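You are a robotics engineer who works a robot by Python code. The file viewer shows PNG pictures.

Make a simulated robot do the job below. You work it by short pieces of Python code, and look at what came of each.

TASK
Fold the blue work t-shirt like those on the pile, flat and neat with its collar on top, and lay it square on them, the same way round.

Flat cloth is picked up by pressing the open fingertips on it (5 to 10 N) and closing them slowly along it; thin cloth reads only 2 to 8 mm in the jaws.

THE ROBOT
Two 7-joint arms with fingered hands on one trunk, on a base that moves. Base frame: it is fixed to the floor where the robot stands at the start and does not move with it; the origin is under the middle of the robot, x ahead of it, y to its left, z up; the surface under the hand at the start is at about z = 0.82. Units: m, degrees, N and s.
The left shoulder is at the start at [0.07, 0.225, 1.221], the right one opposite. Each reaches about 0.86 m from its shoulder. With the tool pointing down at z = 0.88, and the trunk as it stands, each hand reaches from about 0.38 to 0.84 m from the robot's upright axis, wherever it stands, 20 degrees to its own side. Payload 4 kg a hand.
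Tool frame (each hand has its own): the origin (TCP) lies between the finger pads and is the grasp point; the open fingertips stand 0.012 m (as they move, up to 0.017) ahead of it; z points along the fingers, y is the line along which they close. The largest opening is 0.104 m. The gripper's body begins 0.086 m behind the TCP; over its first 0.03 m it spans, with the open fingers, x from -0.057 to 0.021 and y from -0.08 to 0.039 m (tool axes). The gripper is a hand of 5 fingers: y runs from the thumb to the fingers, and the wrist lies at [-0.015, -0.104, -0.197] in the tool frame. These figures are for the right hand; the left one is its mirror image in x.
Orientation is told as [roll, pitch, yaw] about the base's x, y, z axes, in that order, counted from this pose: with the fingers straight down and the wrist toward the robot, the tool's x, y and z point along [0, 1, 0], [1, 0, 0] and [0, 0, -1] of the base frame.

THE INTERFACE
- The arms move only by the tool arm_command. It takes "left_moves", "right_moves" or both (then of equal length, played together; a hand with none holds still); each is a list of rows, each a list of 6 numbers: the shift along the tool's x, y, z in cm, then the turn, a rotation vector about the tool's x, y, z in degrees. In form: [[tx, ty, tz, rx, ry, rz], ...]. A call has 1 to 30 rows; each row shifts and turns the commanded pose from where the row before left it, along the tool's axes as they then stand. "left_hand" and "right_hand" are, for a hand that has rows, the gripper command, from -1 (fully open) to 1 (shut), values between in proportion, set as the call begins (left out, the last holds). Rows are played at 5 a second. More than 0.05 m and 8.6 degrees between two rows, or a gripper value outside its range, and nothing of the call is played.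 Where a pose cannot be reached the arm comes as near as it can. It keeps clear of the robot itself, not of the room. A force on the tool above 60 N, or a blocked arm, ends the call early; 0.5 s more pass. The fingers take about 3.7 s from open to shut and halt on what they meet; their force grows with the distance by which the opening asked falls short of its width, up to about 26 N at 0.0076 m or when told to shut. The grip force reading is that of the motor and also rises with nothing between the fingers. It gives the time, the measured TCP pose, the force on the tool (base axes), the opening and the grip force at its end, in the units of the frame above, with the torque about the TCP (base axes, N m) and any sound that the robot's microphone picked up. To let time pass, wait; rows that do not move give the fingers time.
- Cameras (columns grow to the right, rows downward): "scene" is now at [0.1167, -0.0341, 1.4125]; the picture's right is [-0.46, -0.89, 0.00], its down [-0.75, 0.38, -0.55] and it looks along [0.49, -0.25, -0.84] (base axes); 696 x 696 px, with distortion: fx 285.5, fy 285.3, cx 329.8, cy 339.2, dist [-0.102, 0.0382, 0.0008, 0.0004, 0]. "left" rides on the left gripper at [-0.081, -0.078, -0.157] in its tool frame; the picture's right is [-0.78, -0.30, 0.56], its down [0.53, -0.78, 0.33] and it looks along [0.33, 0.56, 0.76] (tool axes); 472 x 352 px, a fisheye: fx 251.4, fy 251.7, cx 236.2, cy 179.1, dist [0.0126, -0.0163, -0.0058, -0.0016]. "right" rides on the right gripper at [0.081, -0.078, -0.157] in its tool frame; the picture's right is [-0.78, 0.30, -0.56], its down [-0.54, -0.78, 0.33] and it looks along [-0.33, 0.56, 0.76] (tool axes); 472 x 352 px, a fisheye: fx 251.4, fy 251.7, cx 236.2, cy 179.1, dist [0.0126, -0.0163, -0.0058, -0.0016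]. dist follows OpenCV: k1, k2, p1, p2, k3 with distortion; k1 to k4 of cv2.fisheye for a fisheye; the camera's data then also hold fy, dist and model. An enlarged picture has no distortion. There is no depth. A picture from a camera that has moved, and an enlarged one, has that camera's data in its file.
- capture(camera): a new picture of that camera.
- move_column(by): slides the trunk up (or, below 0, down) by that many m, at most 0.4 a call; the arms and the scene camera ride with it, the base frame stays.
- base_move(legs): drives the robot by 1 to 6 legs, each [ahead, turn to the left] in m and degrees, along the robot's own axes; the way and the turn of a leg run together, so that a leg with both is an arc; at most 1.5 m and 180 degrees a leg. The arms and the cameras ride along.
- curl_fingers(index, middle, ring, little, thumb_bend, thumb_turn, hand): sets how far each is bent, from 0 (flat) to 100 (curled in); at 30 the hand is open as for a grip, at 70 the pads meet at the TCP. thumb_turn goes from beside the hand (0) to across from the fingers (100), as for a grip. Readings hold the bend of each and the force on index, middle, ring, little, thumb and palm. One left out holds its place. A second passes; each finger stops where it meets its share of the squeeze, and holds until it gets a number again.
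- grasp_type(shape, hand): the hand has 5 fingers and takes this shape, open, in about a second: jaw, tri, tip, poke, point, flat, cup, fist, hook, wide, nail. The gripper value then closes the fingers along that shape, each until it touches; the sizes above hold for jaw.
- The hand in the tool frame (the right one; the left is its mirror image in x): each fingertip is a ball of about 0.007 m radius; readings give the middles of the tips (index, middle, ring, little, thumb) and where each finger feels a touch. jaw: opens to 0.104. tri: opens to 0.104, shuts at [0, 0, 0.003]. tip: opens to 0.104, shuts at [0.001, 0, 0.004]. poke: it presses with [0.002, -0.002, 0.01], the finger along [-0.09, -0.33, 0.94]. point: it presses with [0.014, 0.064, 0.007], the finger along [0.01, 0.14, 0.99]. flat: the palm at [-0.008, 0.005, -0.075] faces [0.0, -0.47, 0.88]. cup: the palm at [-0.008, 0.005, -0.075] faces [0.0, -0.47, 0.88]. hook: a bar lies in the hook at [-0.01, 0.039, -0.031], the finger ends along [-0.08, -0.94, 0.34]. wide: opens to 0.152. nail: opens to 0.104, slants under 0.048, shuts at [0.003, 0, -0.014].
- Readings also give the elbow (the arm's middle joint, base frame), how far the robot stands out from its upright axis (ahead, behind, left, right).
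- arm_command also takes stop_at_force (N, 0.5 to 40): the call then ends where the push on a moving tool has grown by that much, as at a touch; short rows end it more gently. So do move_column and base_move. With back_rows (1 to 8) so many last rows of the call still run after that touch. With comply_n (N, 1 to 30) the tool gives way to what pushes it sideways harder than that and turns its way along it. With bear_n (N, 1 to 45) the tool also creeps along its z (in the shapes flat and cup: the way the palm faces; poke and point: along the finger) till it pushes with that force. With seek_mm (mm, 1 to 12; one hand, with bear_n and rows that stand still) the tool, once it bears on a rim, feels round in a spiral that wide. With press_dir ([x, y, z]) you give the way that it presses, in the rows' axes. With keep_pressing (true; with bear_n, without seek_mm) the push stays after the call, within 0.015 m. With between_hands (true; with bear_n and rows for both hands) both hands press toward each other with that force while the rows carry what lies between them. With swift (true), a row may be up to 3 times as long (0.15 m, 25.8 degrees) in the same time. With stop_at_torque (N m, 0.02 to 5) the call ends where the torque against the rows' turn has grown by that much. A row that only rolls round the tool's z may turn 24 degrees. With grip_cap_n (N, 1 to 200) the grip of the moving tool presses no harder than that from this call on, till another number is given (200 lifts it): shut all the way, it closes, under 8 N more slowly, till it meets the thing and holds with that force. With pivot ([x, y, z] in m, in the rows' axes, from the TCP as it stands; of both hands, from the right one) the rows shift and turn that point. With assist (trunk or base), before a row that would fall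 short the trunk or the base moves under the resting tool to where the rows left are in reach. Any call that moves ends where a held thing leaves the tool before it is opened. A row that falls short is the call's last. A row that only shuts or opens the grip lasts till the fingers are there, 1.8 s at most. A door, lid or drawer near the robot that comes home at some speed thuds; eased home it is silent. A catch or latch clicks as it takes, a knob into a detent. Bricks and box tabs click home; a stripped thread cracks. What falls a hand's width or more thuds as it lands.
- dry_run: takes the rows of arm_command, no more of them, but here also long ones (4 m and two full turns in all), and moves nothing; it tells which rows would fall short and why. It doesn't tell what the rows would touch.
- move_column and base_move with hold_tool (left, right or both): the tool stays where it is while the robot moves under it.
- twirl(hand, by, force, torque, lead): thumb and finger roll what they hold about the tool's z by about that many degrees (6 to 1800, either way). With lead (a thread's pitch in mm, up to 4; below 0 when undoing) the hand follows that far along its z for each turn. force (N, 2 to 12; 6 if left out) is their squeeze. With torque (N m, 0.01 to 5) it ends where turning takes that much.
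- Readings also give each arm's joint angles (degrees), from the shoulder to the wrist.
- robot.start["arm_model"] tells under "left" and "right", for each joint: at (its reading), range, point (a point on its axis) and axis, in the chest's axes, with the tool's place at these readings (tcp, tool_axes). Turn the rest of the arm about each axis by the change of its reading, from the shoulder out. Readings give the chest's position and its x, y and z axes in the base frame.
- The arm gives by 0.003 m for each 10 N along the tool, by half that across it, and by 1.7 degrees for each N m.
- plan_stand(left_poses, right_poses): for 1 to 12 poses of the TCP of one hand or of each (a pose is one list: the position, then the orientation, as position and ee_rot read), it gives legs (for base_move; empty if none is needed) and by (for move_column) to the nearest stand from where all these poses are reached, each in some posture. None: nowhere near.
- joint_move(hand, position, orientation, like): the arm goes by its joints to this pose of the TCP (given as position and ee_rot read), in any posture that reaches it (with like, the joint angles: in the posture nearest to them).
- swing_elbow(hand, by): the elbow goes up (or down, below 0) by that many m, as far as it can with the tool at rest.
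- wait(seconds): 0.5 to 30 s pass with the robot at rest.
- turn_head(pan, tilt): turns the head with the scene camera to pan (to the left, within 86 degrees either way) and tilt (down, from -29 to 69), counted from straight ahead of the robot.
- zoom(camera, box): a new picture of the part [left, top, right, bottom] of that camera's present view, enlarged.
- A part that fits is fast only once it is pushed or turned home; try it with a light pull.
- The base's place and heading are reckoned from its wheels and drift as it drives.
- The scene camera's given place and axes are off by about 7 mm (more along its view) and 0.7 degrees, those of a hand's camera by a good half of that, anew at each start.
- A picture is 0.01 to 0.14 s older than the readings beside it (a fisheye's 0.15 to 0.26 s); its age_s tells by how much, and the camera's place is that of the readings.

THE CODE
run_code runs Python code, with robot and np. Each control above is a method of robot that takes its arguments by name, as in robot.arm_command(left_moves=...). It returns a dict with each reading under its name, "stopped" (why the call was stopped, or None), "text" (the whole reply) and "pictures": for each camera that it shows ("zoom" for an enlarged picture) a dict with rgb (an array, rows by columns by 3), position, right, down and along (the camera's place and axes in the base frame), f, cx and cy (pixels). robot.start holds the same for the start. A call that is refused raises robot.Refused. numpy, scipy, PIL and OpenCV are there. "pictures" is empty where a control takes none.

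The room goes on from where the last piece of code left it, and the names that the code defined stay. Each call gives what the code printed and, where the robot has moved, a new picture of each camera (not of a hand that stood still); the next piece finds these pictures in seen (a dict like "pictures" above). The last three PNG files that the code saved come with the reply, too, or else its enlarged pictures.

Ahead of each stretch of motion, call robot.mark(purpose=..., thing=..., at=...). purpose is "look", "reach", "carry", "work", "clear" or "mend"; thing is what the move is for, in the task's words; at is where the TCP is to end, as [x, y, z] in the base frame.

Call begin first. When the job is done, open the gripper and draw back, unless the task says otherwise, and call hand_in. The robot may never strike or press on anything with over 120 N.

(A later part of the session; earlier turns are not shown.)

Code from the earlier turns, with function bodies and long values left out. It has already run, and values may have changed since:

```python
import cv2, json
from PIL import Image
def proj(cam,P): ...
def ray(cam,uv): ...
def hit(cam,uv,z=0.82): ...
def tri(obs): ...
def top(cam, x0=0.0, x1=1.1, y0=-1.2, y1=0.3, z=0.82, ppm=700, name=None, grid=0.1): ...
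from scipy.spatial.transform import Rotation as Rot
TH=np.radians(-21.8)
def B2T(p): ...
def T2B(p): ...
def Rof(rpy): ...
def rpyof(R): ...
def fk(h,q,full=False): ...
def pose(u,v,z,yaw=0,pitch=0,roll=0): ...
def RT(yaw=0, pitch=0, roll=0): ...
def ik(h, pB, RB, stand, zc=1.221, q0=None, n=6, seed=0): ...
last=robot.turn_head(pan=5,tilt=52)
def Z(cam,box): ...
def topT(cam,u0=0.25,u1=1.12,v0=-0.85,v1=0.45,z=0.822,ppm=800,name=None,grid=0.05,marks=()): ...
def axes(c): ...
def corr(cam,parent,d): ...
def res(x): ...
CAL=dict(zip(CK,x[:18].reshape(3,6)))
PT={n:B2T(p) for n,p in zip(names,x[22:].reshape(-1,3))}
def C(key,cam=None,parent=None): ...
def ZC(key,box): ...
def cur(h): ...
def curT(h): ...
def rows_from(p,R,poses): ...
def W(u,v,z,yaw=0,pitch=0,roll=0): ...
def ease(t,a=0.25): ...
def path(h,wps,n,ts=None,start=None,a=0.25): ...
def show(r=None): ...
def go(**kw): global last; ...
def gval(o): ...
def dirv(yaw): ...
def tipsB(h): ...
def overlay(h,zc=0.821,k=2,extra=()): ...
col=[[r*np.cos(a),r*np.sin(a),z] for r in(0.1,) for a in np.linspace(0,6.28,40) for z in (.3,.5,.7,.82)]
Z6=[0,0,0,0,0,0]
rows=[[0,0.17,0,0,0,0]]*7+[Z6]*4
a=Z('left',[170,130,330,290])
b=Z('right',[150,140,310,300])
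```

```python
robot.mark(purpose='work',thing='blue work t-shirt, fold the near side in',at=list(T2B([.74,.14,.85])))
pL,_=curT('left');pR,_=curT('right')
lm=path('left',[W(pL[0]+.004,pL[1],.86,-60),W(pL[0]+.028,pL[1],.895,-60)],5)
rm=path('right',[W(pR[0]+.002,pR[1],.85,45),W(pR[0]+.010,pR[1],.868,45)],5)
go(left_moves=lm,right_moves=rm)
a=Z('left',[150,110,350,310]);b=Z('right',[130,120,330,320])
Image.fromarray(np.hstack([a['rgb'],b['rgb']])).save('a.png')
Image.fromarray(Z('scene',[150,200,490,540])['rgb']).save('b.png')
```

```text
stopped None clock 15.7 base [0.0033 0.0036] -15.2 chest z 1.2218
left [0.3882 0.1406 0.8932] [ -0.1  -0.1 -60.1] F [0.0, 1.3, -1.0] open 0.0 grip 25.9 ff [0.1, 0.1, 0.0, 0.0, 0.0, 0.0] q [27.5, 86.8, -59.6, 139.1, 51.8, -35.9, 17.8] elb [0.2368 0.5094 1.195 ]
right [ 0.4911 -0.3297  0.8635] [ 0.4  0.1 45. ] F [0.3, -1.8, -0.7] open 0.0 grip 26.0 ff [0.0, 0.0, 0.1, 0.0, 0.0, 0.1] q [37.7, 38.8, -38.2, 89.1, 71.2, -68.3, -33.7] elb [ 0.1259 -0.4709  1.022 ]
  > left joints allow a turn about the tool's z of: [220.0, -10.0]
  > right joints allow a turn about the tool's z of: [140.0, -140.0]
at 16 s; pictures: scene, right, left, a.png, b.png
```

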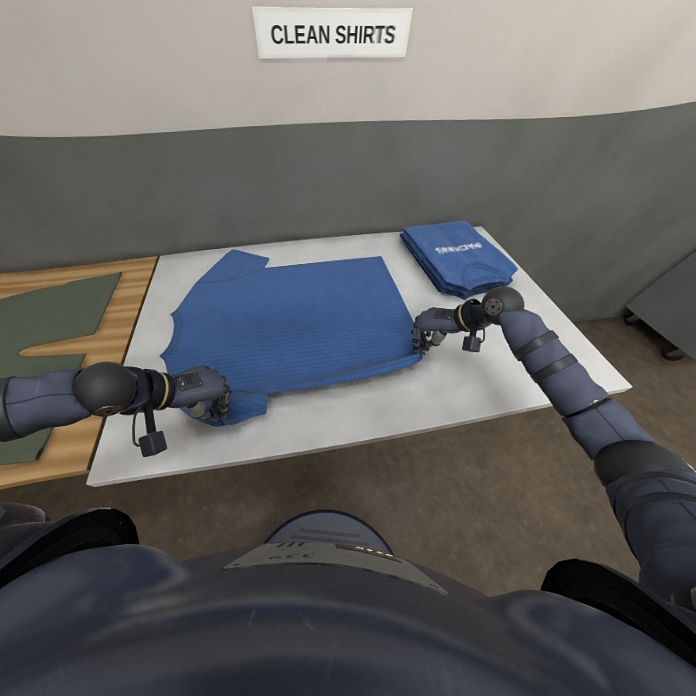

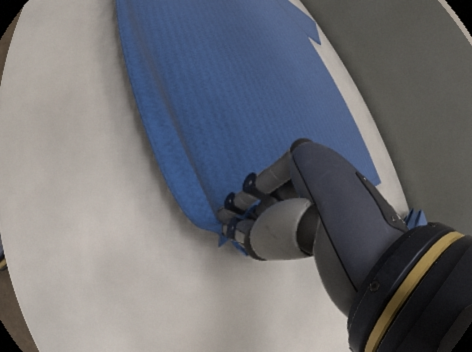

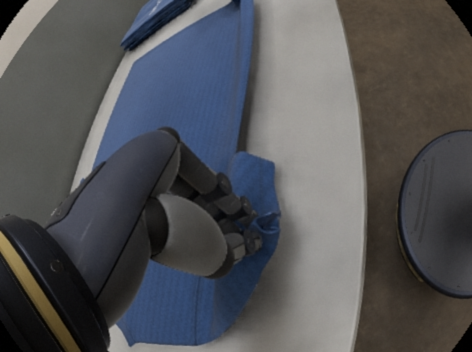

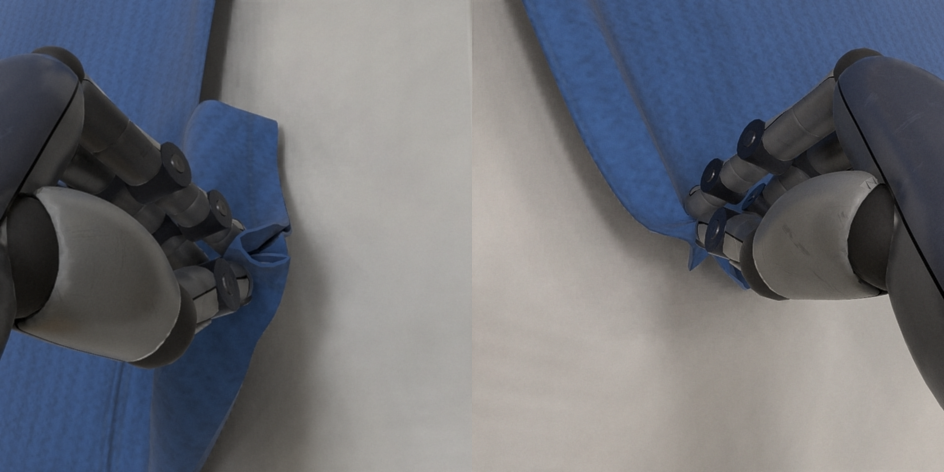

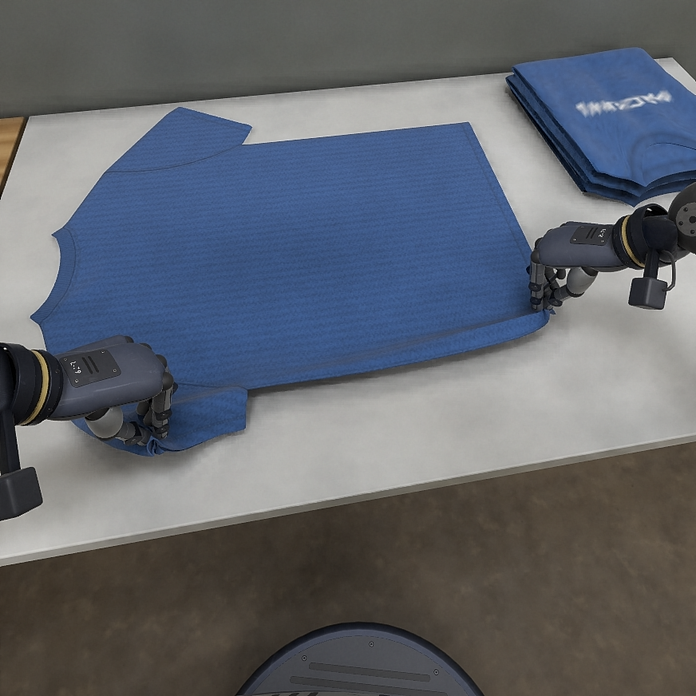

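```python
c=ZC('scene',[150,200,490,540])
for k,uv in dict(far_tip=(179,107),far_low=(252,125),far_pit=(243,144),far_hem=(469,122),far_sh=(104,172),far_col=(51,235),near_col=(30,317)).items():
    print(k,B2T(hit(c,uv,.821)),B2T(hit(c,uv,.821))-PT[k])
topT(C('scene'),name='a.png')
```

```text
far_tip [1.0687 0.1568 0.821 ] [-0.0068 -0.003   0.    ]
far_low [0.9892 0.0249 0.821 ] [-0.0031 -0.0039 -0.0001]
far_pit [0.9365 0.0431 0.821 ] [-0.0074 -0.0036  0.0003]
far_hem [ 0.9307 -0.3666  0.821 ] [-0.0054  0.0021 -0.    ]
far_sh [0.9009 0.2734 0.821 ] [-0.0064 -0.0012  0.0003]
far_col [0.7657 0.3349 0.821 ] [-0.0073 -0.0017  0.0003]
near_col [0.6139 0.3363 0.821 ] [-0.0052 -0.0012  0.0002]
at 16 s; pictures: a.png
```

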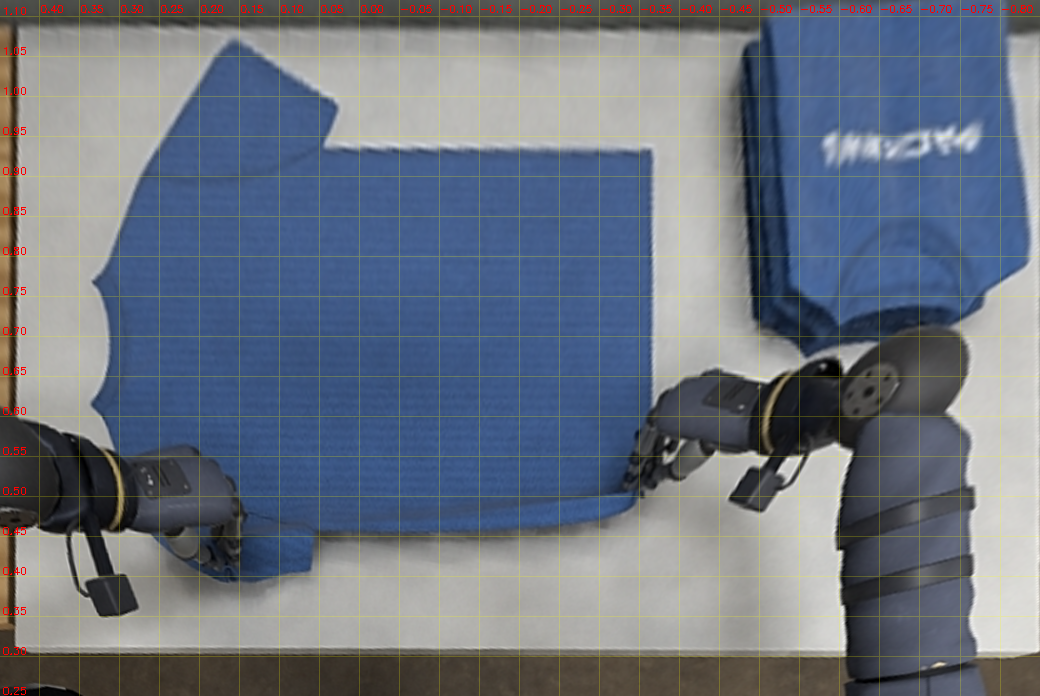

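```python
def arc(h,uc,ue,ze,H,v1,n,yaw1=None,z0=0.833,a=0.2):
    p,e=curT(h);s=ease(np.arange(1,n+1)/n,a);sg=np.sign(ue-p[0])
    th0=np.arcsin(np.clip((p[2]-z0)/H,0,1));th1=np.pi-np.arcsin((ze-z0)/H)
    A0=abs(uc-p[0])/np.cos(th0);A1=abs(ue-uc)/abs(np.cos(th1));out=[]
    for t in s:
        th=th0+(th1-th0)*t;A=A0 if th<np.pi/2 else A1
        out.append(W(uc-sg*A*np.cos(th),p[1]+(v1-p[1])*t,z0+H*np.sin(th),e[2]+((yaw1 if yaw1 is not None else e[2])-e[2])*t,e[1]*(1-t),e[0]*(1-t)))
    return rows_from(*cur(h),out)
lm=arc('left',.554,.725,.856,.175,.143,18);rm=arc('right',.55,.606,.850,.066,-.333,18)
r=robot.dry_run(left_moves=lm,right_moves=rm);print(r['text'])
if 'fall short' not in r['text']:
    go(left_moves=lm,right_moves=rm)
    topT(C('scene'),name='a.png')
    Image.fromarray(Z('scene',[150,200,490,540])['rgb']).save('b.png')
```

```text
every row is in reach
left fingertips at the last pose, as now bent (base frame): [[0.721, -0.137, 0.851], [0.739, -0.134, 0.85], [0.753, -0.131, 0.853], [0.768, -0.132, 0.866], [0.724, -0.122, 0.852]]
right fingertips at the last pose, as now bent (base frame): [[0.442, -0.524, 0.845], [0.444, -0.546, 0.846], [0.449, -0.559, 0.849], [0.457, -0.573, 0.862], [0.437, -0.535, 0.848]]
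stopped None clock 20.2 base [0.0034 0.0036] -15.2 chest z 1.2204
left [0.7247 0.1441 0.8548] [  0.1   0.3 -59.7] F [0.4, 0.8, 0.6] open 0.0 grip 26.3 ff [0.0, 0.0, 0.0, 0.0, 0.1, 0.0] q [54.1, 40.4, -48.8, 55.6, 84.9, -59.5, -46.1] elb [0.3907 0.3372 1.078 ]
right [ 0.6056 -0.3329  0.8506] [ 0.  -0.2 45.1] F [0.3, 0.1, 0.0] open 0.0 grip 26.0 ff [0.1, 0.1, 0.0, 0.0, 0.0, 0.1] q [53.5, 21.3, -40.6, 53.5, 70.9, -66.9, -49.5] elb [ 0.2317 -0.407   1.047 ]
  > left joints allow a turn about the tool's z of: [30.0, -150.0]
  > right joints allow a turn about the tool's z of: [150.0, -20.0]
at 20 s; pictures: scene, right, left, a.png, b.png
```

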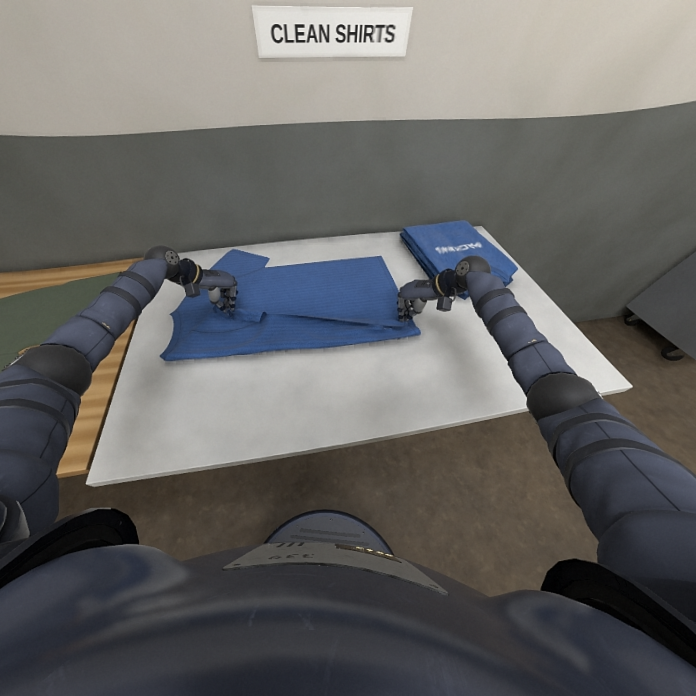

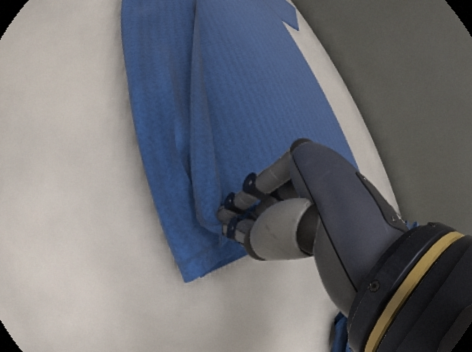

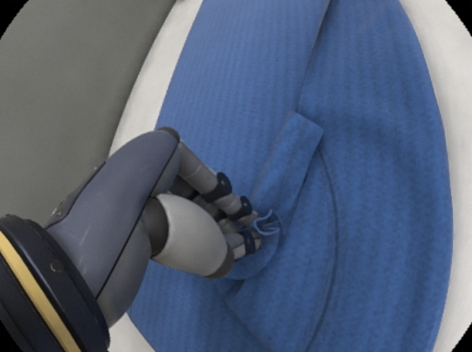

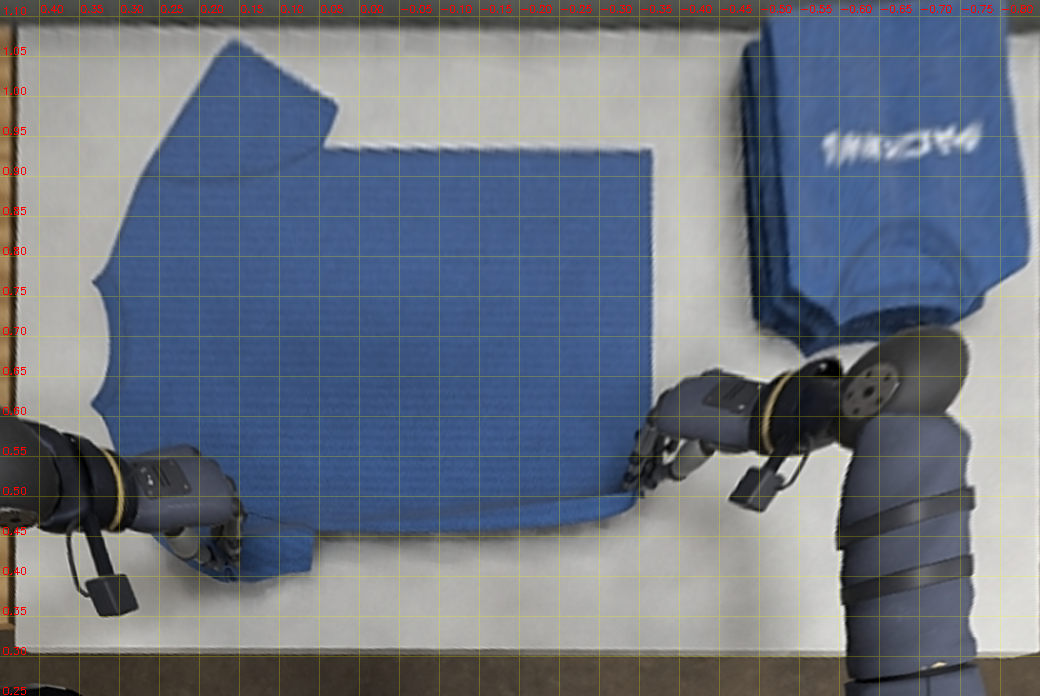

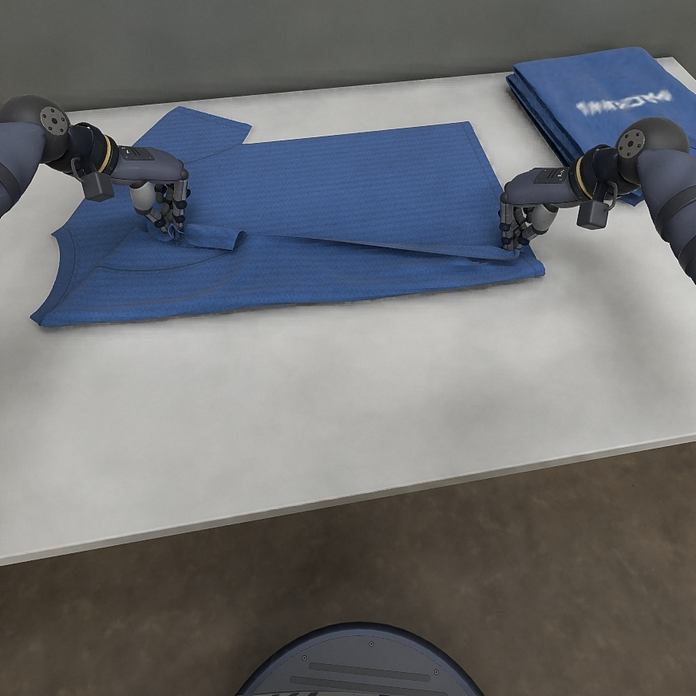

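```python
def C(key):
    cam=robot.capture(camera=key)['pictures'][key];return corr(cam,cam,CAL[key])
c=ZC('scene',[150,200,450,500])
topT(c,u0=.45,u1=1.1,v0=-.45,v1=.42,z=.824,ppm=1300,name='a.png')
a=ZC('left',[150,40,470,352]);b=ZC('right',[100,80,330,310])
Image.fromarray(np.hstack([a['rgb'],b['rgb']])).save('b.png')
Image.fromarray(np.hstack([Z('scene',[155,260,285,390])['rgb'],Z('scene',[320,260,450,390])['rgb']])).save('c.png')
```

```text
at 20 s; pictures: a.png, b.png, c.png
```

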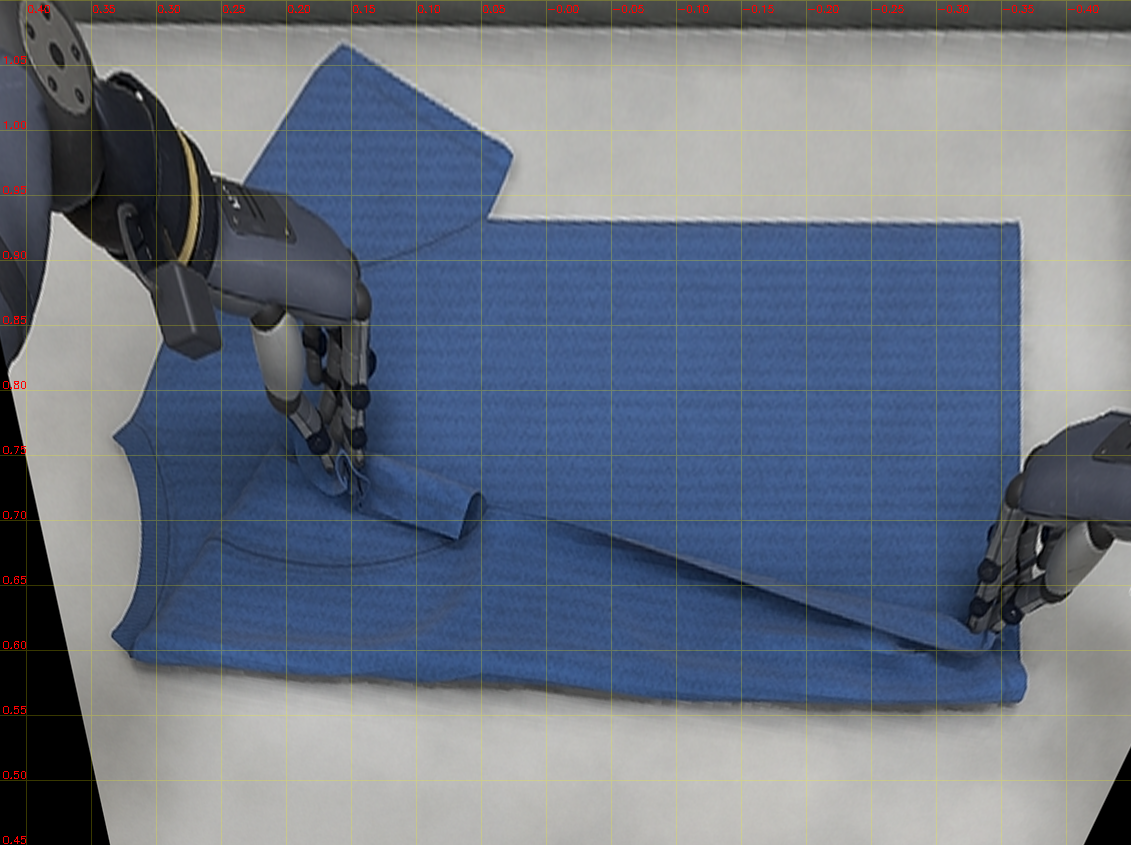

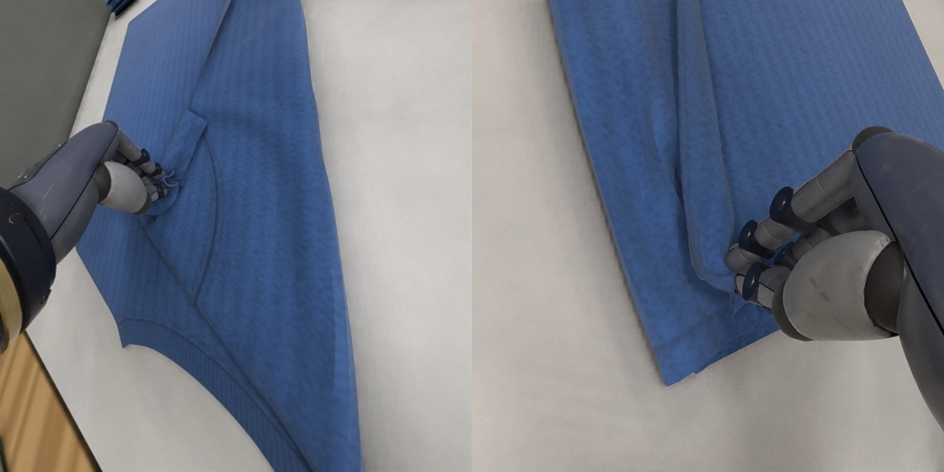

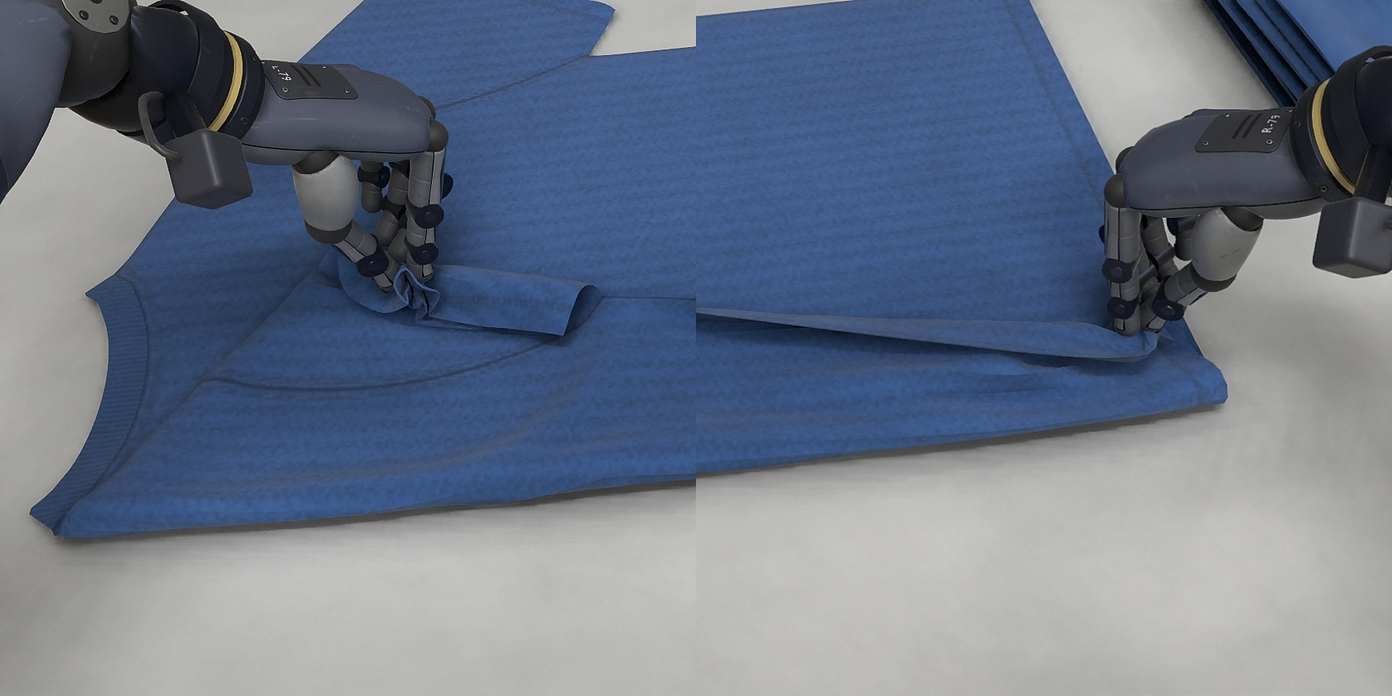

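```python
robot.mark(purpose='mend',thing='blue work t-shirt, set the near fold on its line',at=list(T2B([.672,.154,.856])))
ts=[.2,.42,.58,.8,1]
lm=path('left',[W(.70,.146,.912,-60),W(.635,.15,.958,-60),W(.592,.152,.94,-60),W(.64,.154,.905,-60),W(.672,.154,.856,-60)],16,ts=ts,a=.15)
rm=path('right',[W(.60,-.334,.866,45),W(.578,-.335,.884,45),W(.562,-.335,.878,45),W(.58,-.334,.867,45),W(.594,-.333,.850,45)],16,ts=ts,a=.15)
go(left_moves=lm,right_moves=rm)
c=ZC('scene',[150,200,450,500])
topT(c,u0=.45,u1=1.1,v0=-.45,v1=.42,z=.825,ppm=1300,name='a.png')
Image.fromarray(np.hstack([Z('scene',[155,260,285,390])['rgb'],Z('scene',[320,260,450,390])['rgb']])).save('c.png')
```

```text
stopped None clock 24.1 base [0.0034 0.0036] -15.2 chest z 1.2214
left [0.672  0.1543 0.8558] [ -0.1  -0.1 -60.2] F [-0.6, 0.3, 1.8] open 0.0 grip 25.9 ff [0.1, 0.1, 0.0, 0.0, 0.0, 0.1] q [47.1, 50.4, -50.1, 73.5, 86.1, -55.6, -37.9] elb [0.3556 0.39   1.08  ]
right [ 0.5946 -0.3333  0.8498] [-0.3  0.3 45. ] F [-0.6, 0.1, -0.5] open 0.0 grip 25.8 ff [0.0, 0.0, 0.0, 0.0, 0.1, 0.0] q [51.6, 23.0, -40.4, 57.8, 70.0, -67.3, -47.4] elb [ 0.2208 -0.4147  1.042 ]
  > left joints allow a turn about the tool's z of: [60.0, -190.0]
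  > right joints allow a turn about the tool's z of: [160.0, -30.0]
at 24 s; pictures: scene, right, left, a.png, c.png
```

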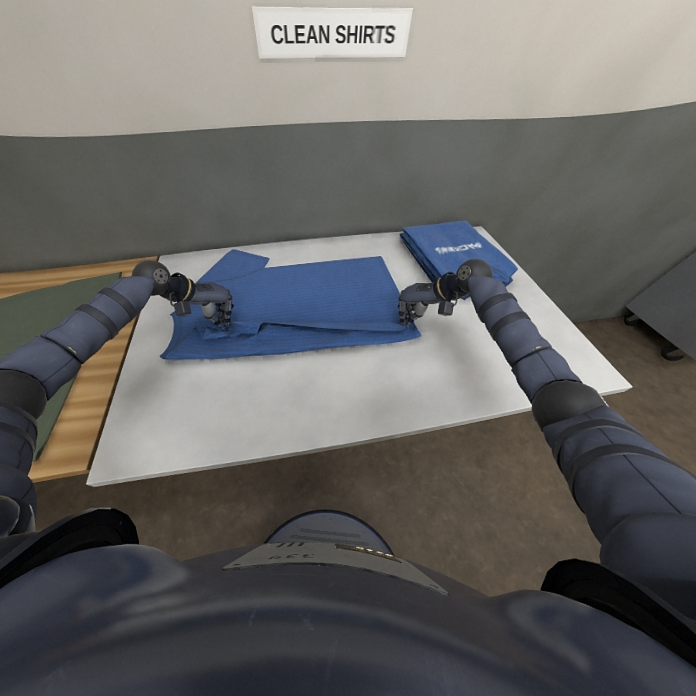

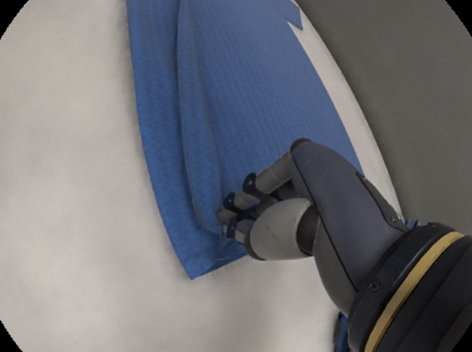

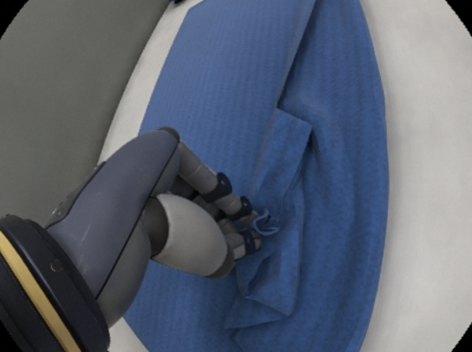

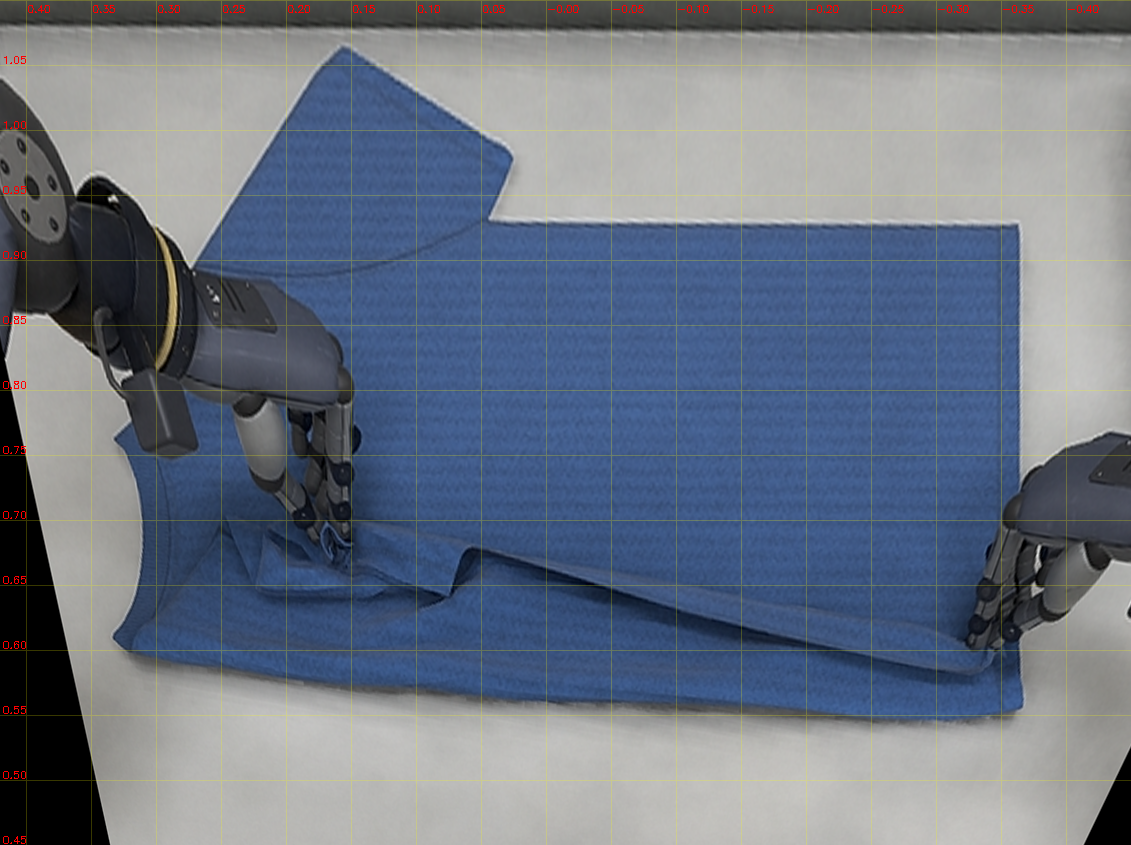

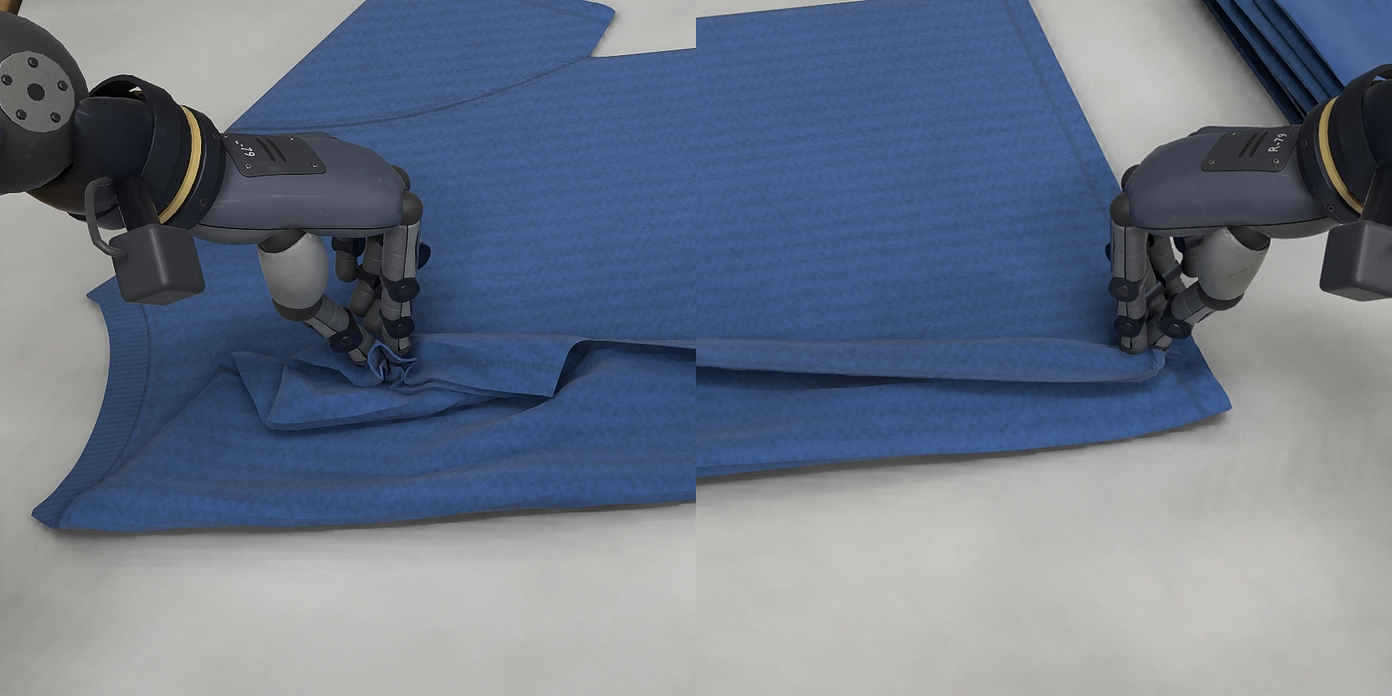

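```python
lm=path('left',[W(.63,.15,.915,-60),W(.54,.148,.935,-60),W(.44,.146,.895,-60)],11)
rm=path('right',[W(.582,-.334,.872,45),W(.555,-.334,.884,45),W(.52,-.333,.872,45)],11)
r=robot.dry_run(left_moves=lm,right_moves=rm);print(r['text'][:200])
go(left_moves=lm,right_moves=rm)
c=ZC('scene',[150,200,450,500])
topT(c,u0=.35,u1=1.1,v0=-.45,v1=.42,z=.825,ppm=1200,name='a.png')
Image.fromarray(Z('scene',[140,280,320,460])['rgb']).save('c.png')
```

```text
every row is in reach
left fingertips at the last pose, as now bent (base frame): [[0.457, -0.03, 0.892], [0.476, -0.025, 0.891], [0.489, -0.023, 0.894], [0.505, -0.024, 0.907], [0.461, -0.014, 0.892]
stopped None clock 26.7 base [0.0034 0.0036] -15.2 chest z 1.2219
left [0.4396 0.1455 0.8951] [ -0.2  -0.2 -60.1] F [1.7, 0.5, -0.1] open 0.0 grip 26.1 ff [0.0, 0.0, 0.0, 0.1, 0.0, 0.0] q [26.1, 82.1, -51.0, 130.1, 65.7, -39.1, 4.3] elb [0.2483 0.5021 1.173 ]
right [ 0.5194 -0.3341  0.8723] [ 0.  -0.1 45. ] F [-0.6, -1.5, 0.7] open 0.0 grip 26.1 ff [0.1, 0.0, 0.1, 0.1, 0.0, 0.0] q [42.0, 35.4, -38.6, 82.8, 71.2, -69.5, -36.1] elb [ 0.1513 -0.4618  1.027 ]
  > left joints allow a turn about the tool's z of: [200.0, -90.0]
  > right joints allow a turn about the tool's z of: [150.0, -100.0]
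at 27 s; pictures: scene, right, left, a.png, c.png
```

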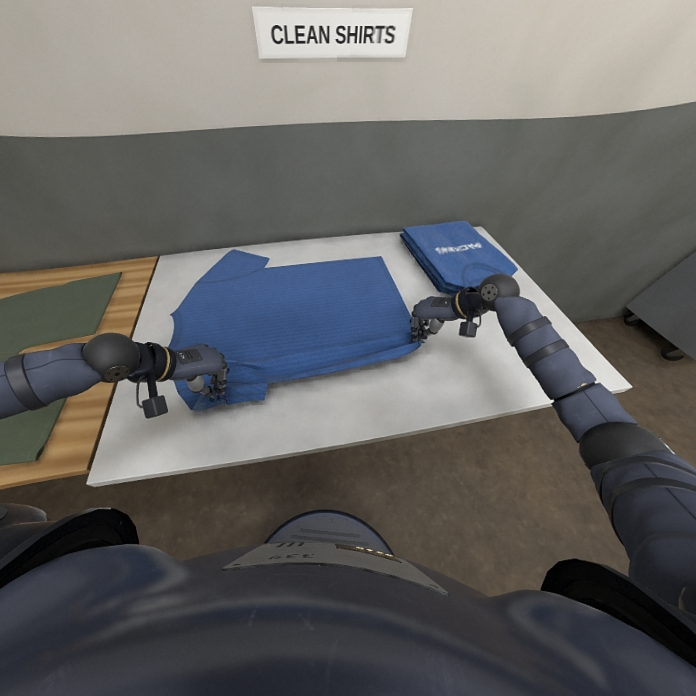

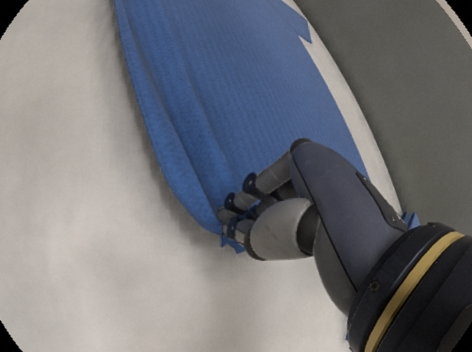

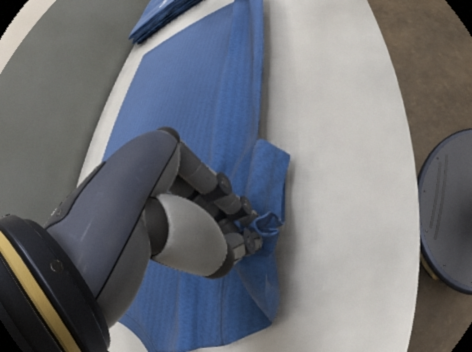

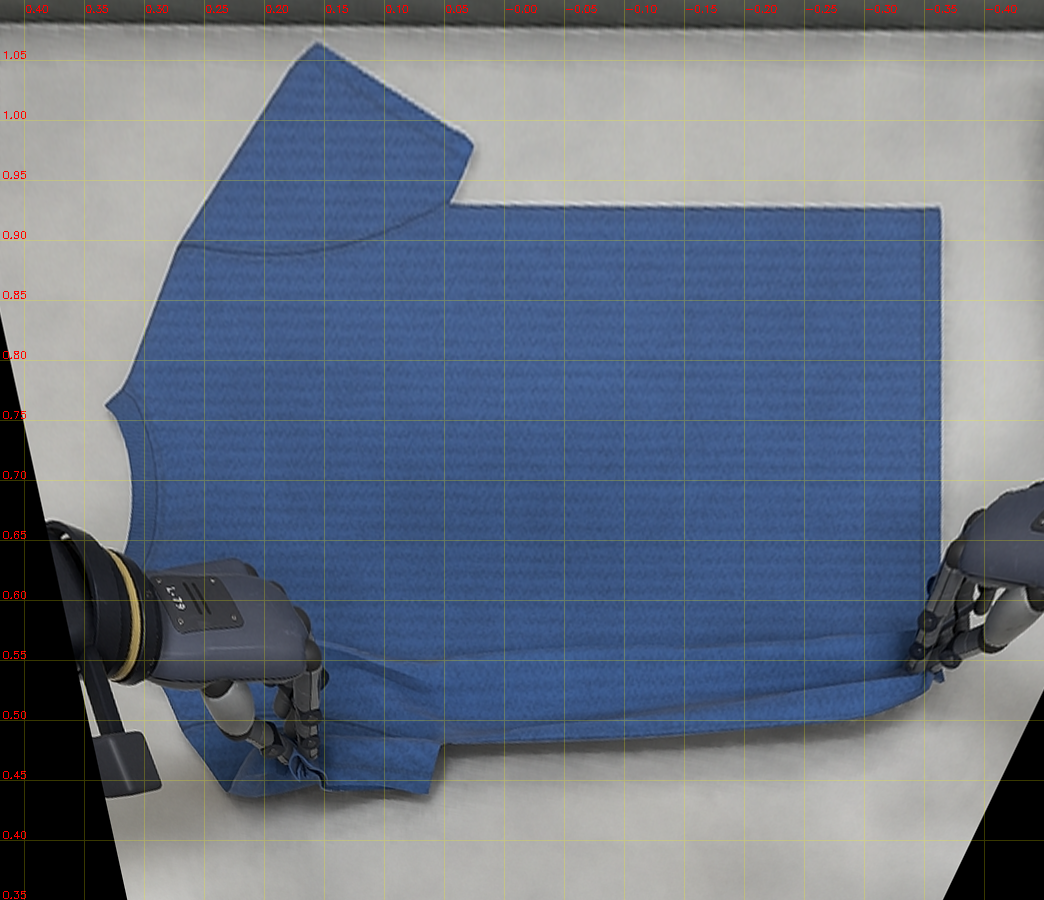

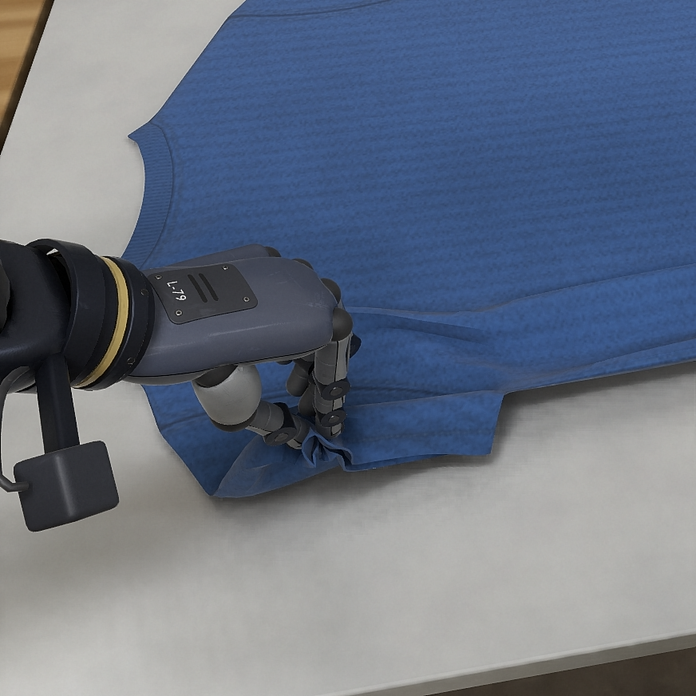

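```python
robot.mark(purpose='work',thing='blue work t-shirt, fold the near side in',at=list(T2B([.675,.152,.858])))
lm=path('left',[W(.53,.148,.912,-60,8),W(.615,.15,.902,-60,18),W(.675,.152,.858,-60,25)],13)
rm=path('right',[W(.548,-.335,.88,45,7),W(.578,-.335,.872,45,15),W(.598,-.335,.851,45,20)],13)
def RT(yaw=0,pitch=0,roll=0):
    # yaw about z first, then lean about the table's v (pitch) and u (roll) axes
    return Rot.from_euler('z',TH).as_matrix()@Rot.from_rotvec(np.radians([roll,pitch,0])).as_matrix()@Rof([0,0,yaw])
lm=path('left',[W(.53,.148,.912,-60,8),W(.615,.15,.902,-60,18),W(.675,.152,.858,-60,25)],13)
rm=path('right',[W(.548,-.335,.88,45,7),W(.578,-.335,.872,45,15),W(.598,-.335,.851,45,20)],13)
r=robot.dry_run(left_moves=lm,right_moves=rm);print(r['text'])
def look(u0=.45,u1=1.1,v0=-.45,v1=.42,z=.825,box=[150,200,450,500],name='a.png',ppm=1300):
    c=ZC('scene',box);topT(c,u0=u0,u1=u1,v0=v0,v1=v1,z=z,ppm=ppm,name=name);return c
if 'fall short' not in r['text']:
    go(left_moves=lm,right_moves=rm);look()
    Image.fromarray(np.hstack([Z('scene',[155,260,285,390])['rgb'],Z('scene',[320,260,450,390])['rgb']])).save('c.png')
```

```text
every row is in reach
left fingertips at the last pose, as now bent (base frame): [[0.677, -0.11, 0.858], [0.694, -0.105, 0.85], [0.708, -0.103, 0.848], [0.727, -0.106, 0.854], [0.681, -0.095, 0.859]]
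right fingertips at the last pose, as now bent (base frame): [[0.433, -0.522, 0.846], [0.435, -0.544, 0.843], [0.44, -0.557, 0.843], [0.452, -0.572, 0.851], [0.43, -0.533, 0.849]]
stopped None clock 31.5 base [0.0034 0.0036] -15.2 chest z 1.221
left [0.6755 0.153  0.8585] [-21.5  12.5 -62.4] F [0.4, 4.8, -1.0] open 0.0 grip 25.4 ff [0.0, 0.0, 0.0, 0.1, 0.0, 0.0] q [62.4, 33.8, -53.0, 36.5, 91.7, -81.6, -45.2] elb [0.4188 0.2967 1.101 ]
right [ 0.5938 -0.3339  0.8523] [14.3 13.9 46.8] F [0.2, -0.6, -0.3] open 0.0 grip 26.7 ff [0.0, 0.0, 0.1, 0.1, 0.0, 0.0] q [69.8, 1.4, 5.4, 11.7, 22.0, -82.7, -61.9] elb [ 0.311  -0.3279  1.126 ]
  > left joints allow a turn about the tool's z of: [10.0, -130.0]
  > right joints allow a turn about the tool's z of: [120.0, 0.0]
at 32 s; pictures: scene, right, left, a.png, c.png
```

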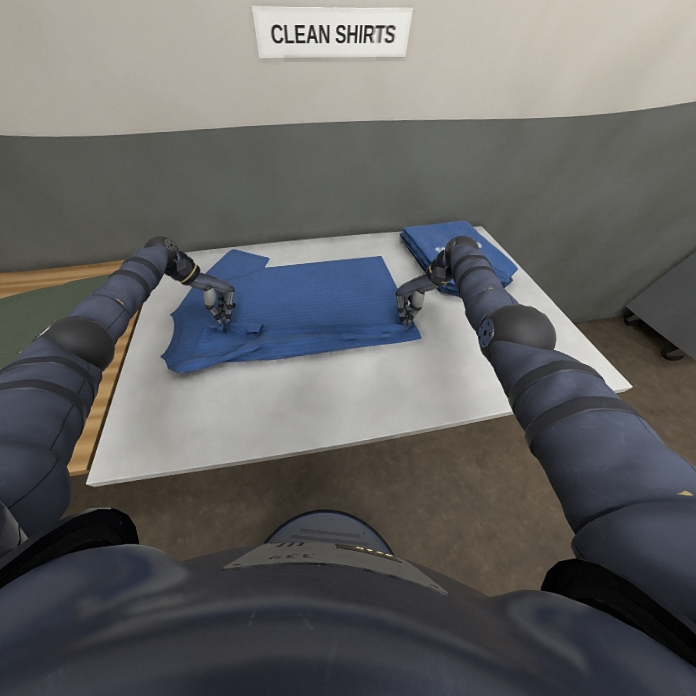

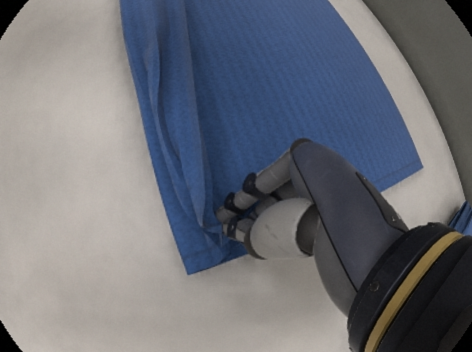

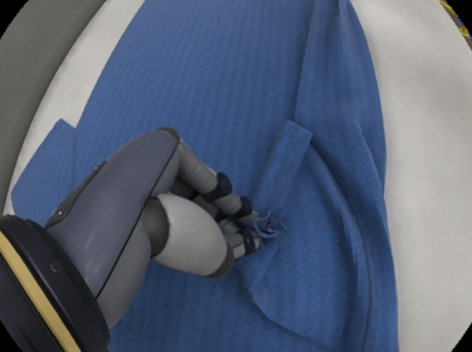

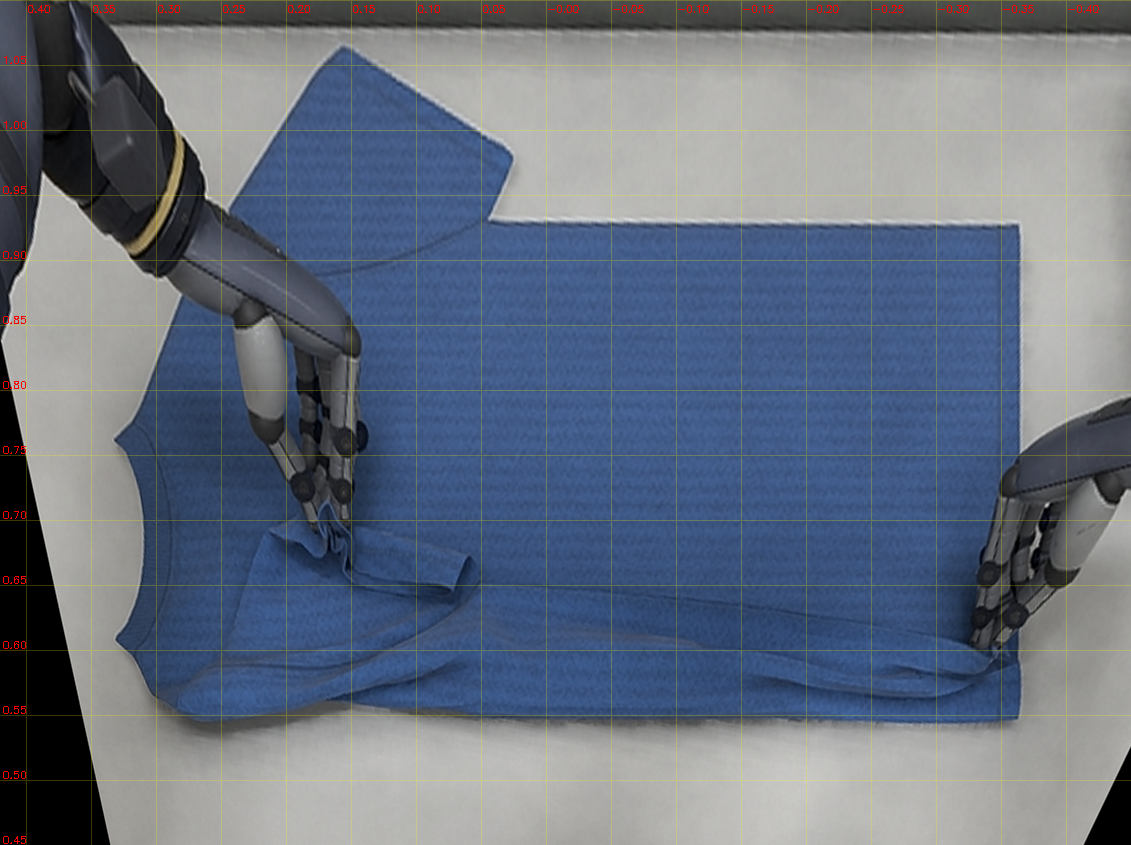

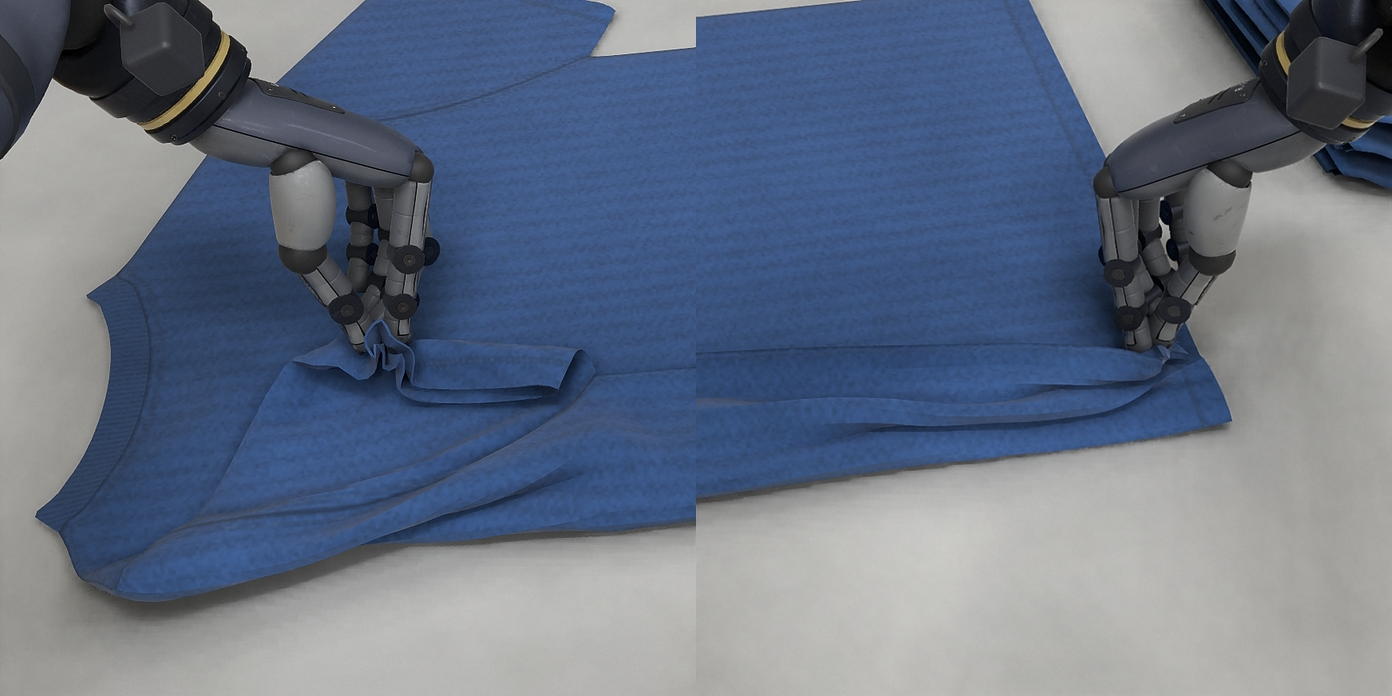

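```python
lm=path('left',[W(.69,.152,.868,-58,22),W(.704,.150,.860,-55,19)],6)
rm=path('right',[W(.600,-.337,.856,42,14),W(.608,-.338,.851,38,10)],6)
r=robot.dry_run(left_moves=lm,right_moves=rm);print(r['text'][:300])
if 'fall short' not in r['text']:
    go(left_moves=lm,right_moves=rm);look()
    Image.fromarray(np.hstack([Z('scene',[155,260,285,390])['rgb'],Z('scene',[320,260,450,390])['rgb']])).save('c.png')
```

```text
every row is in reach
left fingertips at the last pose, as now bent (base frame): [[0.703, -0.124, 0.858], [0.719, -0.118, 0.854], [0.734, -0.115, 0.852], [0.753, -0.115, 0.859], [0.706, -0.11, 0.859]]
right fingertips at the last pose, as now bent (base frame): [[0.446, -0.531, 0.845], [0.445, -0.5
stopped None clock 33.3 base [0.0033 0.0036] -15.2 chest z 1.2211
left [0.7043 0.1501 0.8598] [-16.   11.  -56.4] F [-1.1, 2.7, 0.8] open 0.0 grip 25.4 ff [0.1, 0.1, 0.1, 0.1, 0.0, 0.0] q [63.1, 33.4, -52.7, 36.5, 88.7, -75.3, -42.4] elb [0.4202 0.293  1.103 ]
right [ 0.6112 -0.3391  0.8503] [ 6.4  7.6 38.1] F [0.2, -0.1, 0.1] open 0.0 grip 26.5 ff [0.0, 0.0, 0.0, 0.0, 0.1, 0.0] q [55.0, 0.2, 6.9, 40.6, 22.2, -84.0, -55.6] elb [ 0.28   -0.3123  1.048 ]
  > left joints allow a turn about the tool's z of: [10.0, -120.0]
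  > right joints allow a turn about the tool's z of: [120.0, -10.0]
at 34 s; pictures: scene, right, left, a.png, c.png
```

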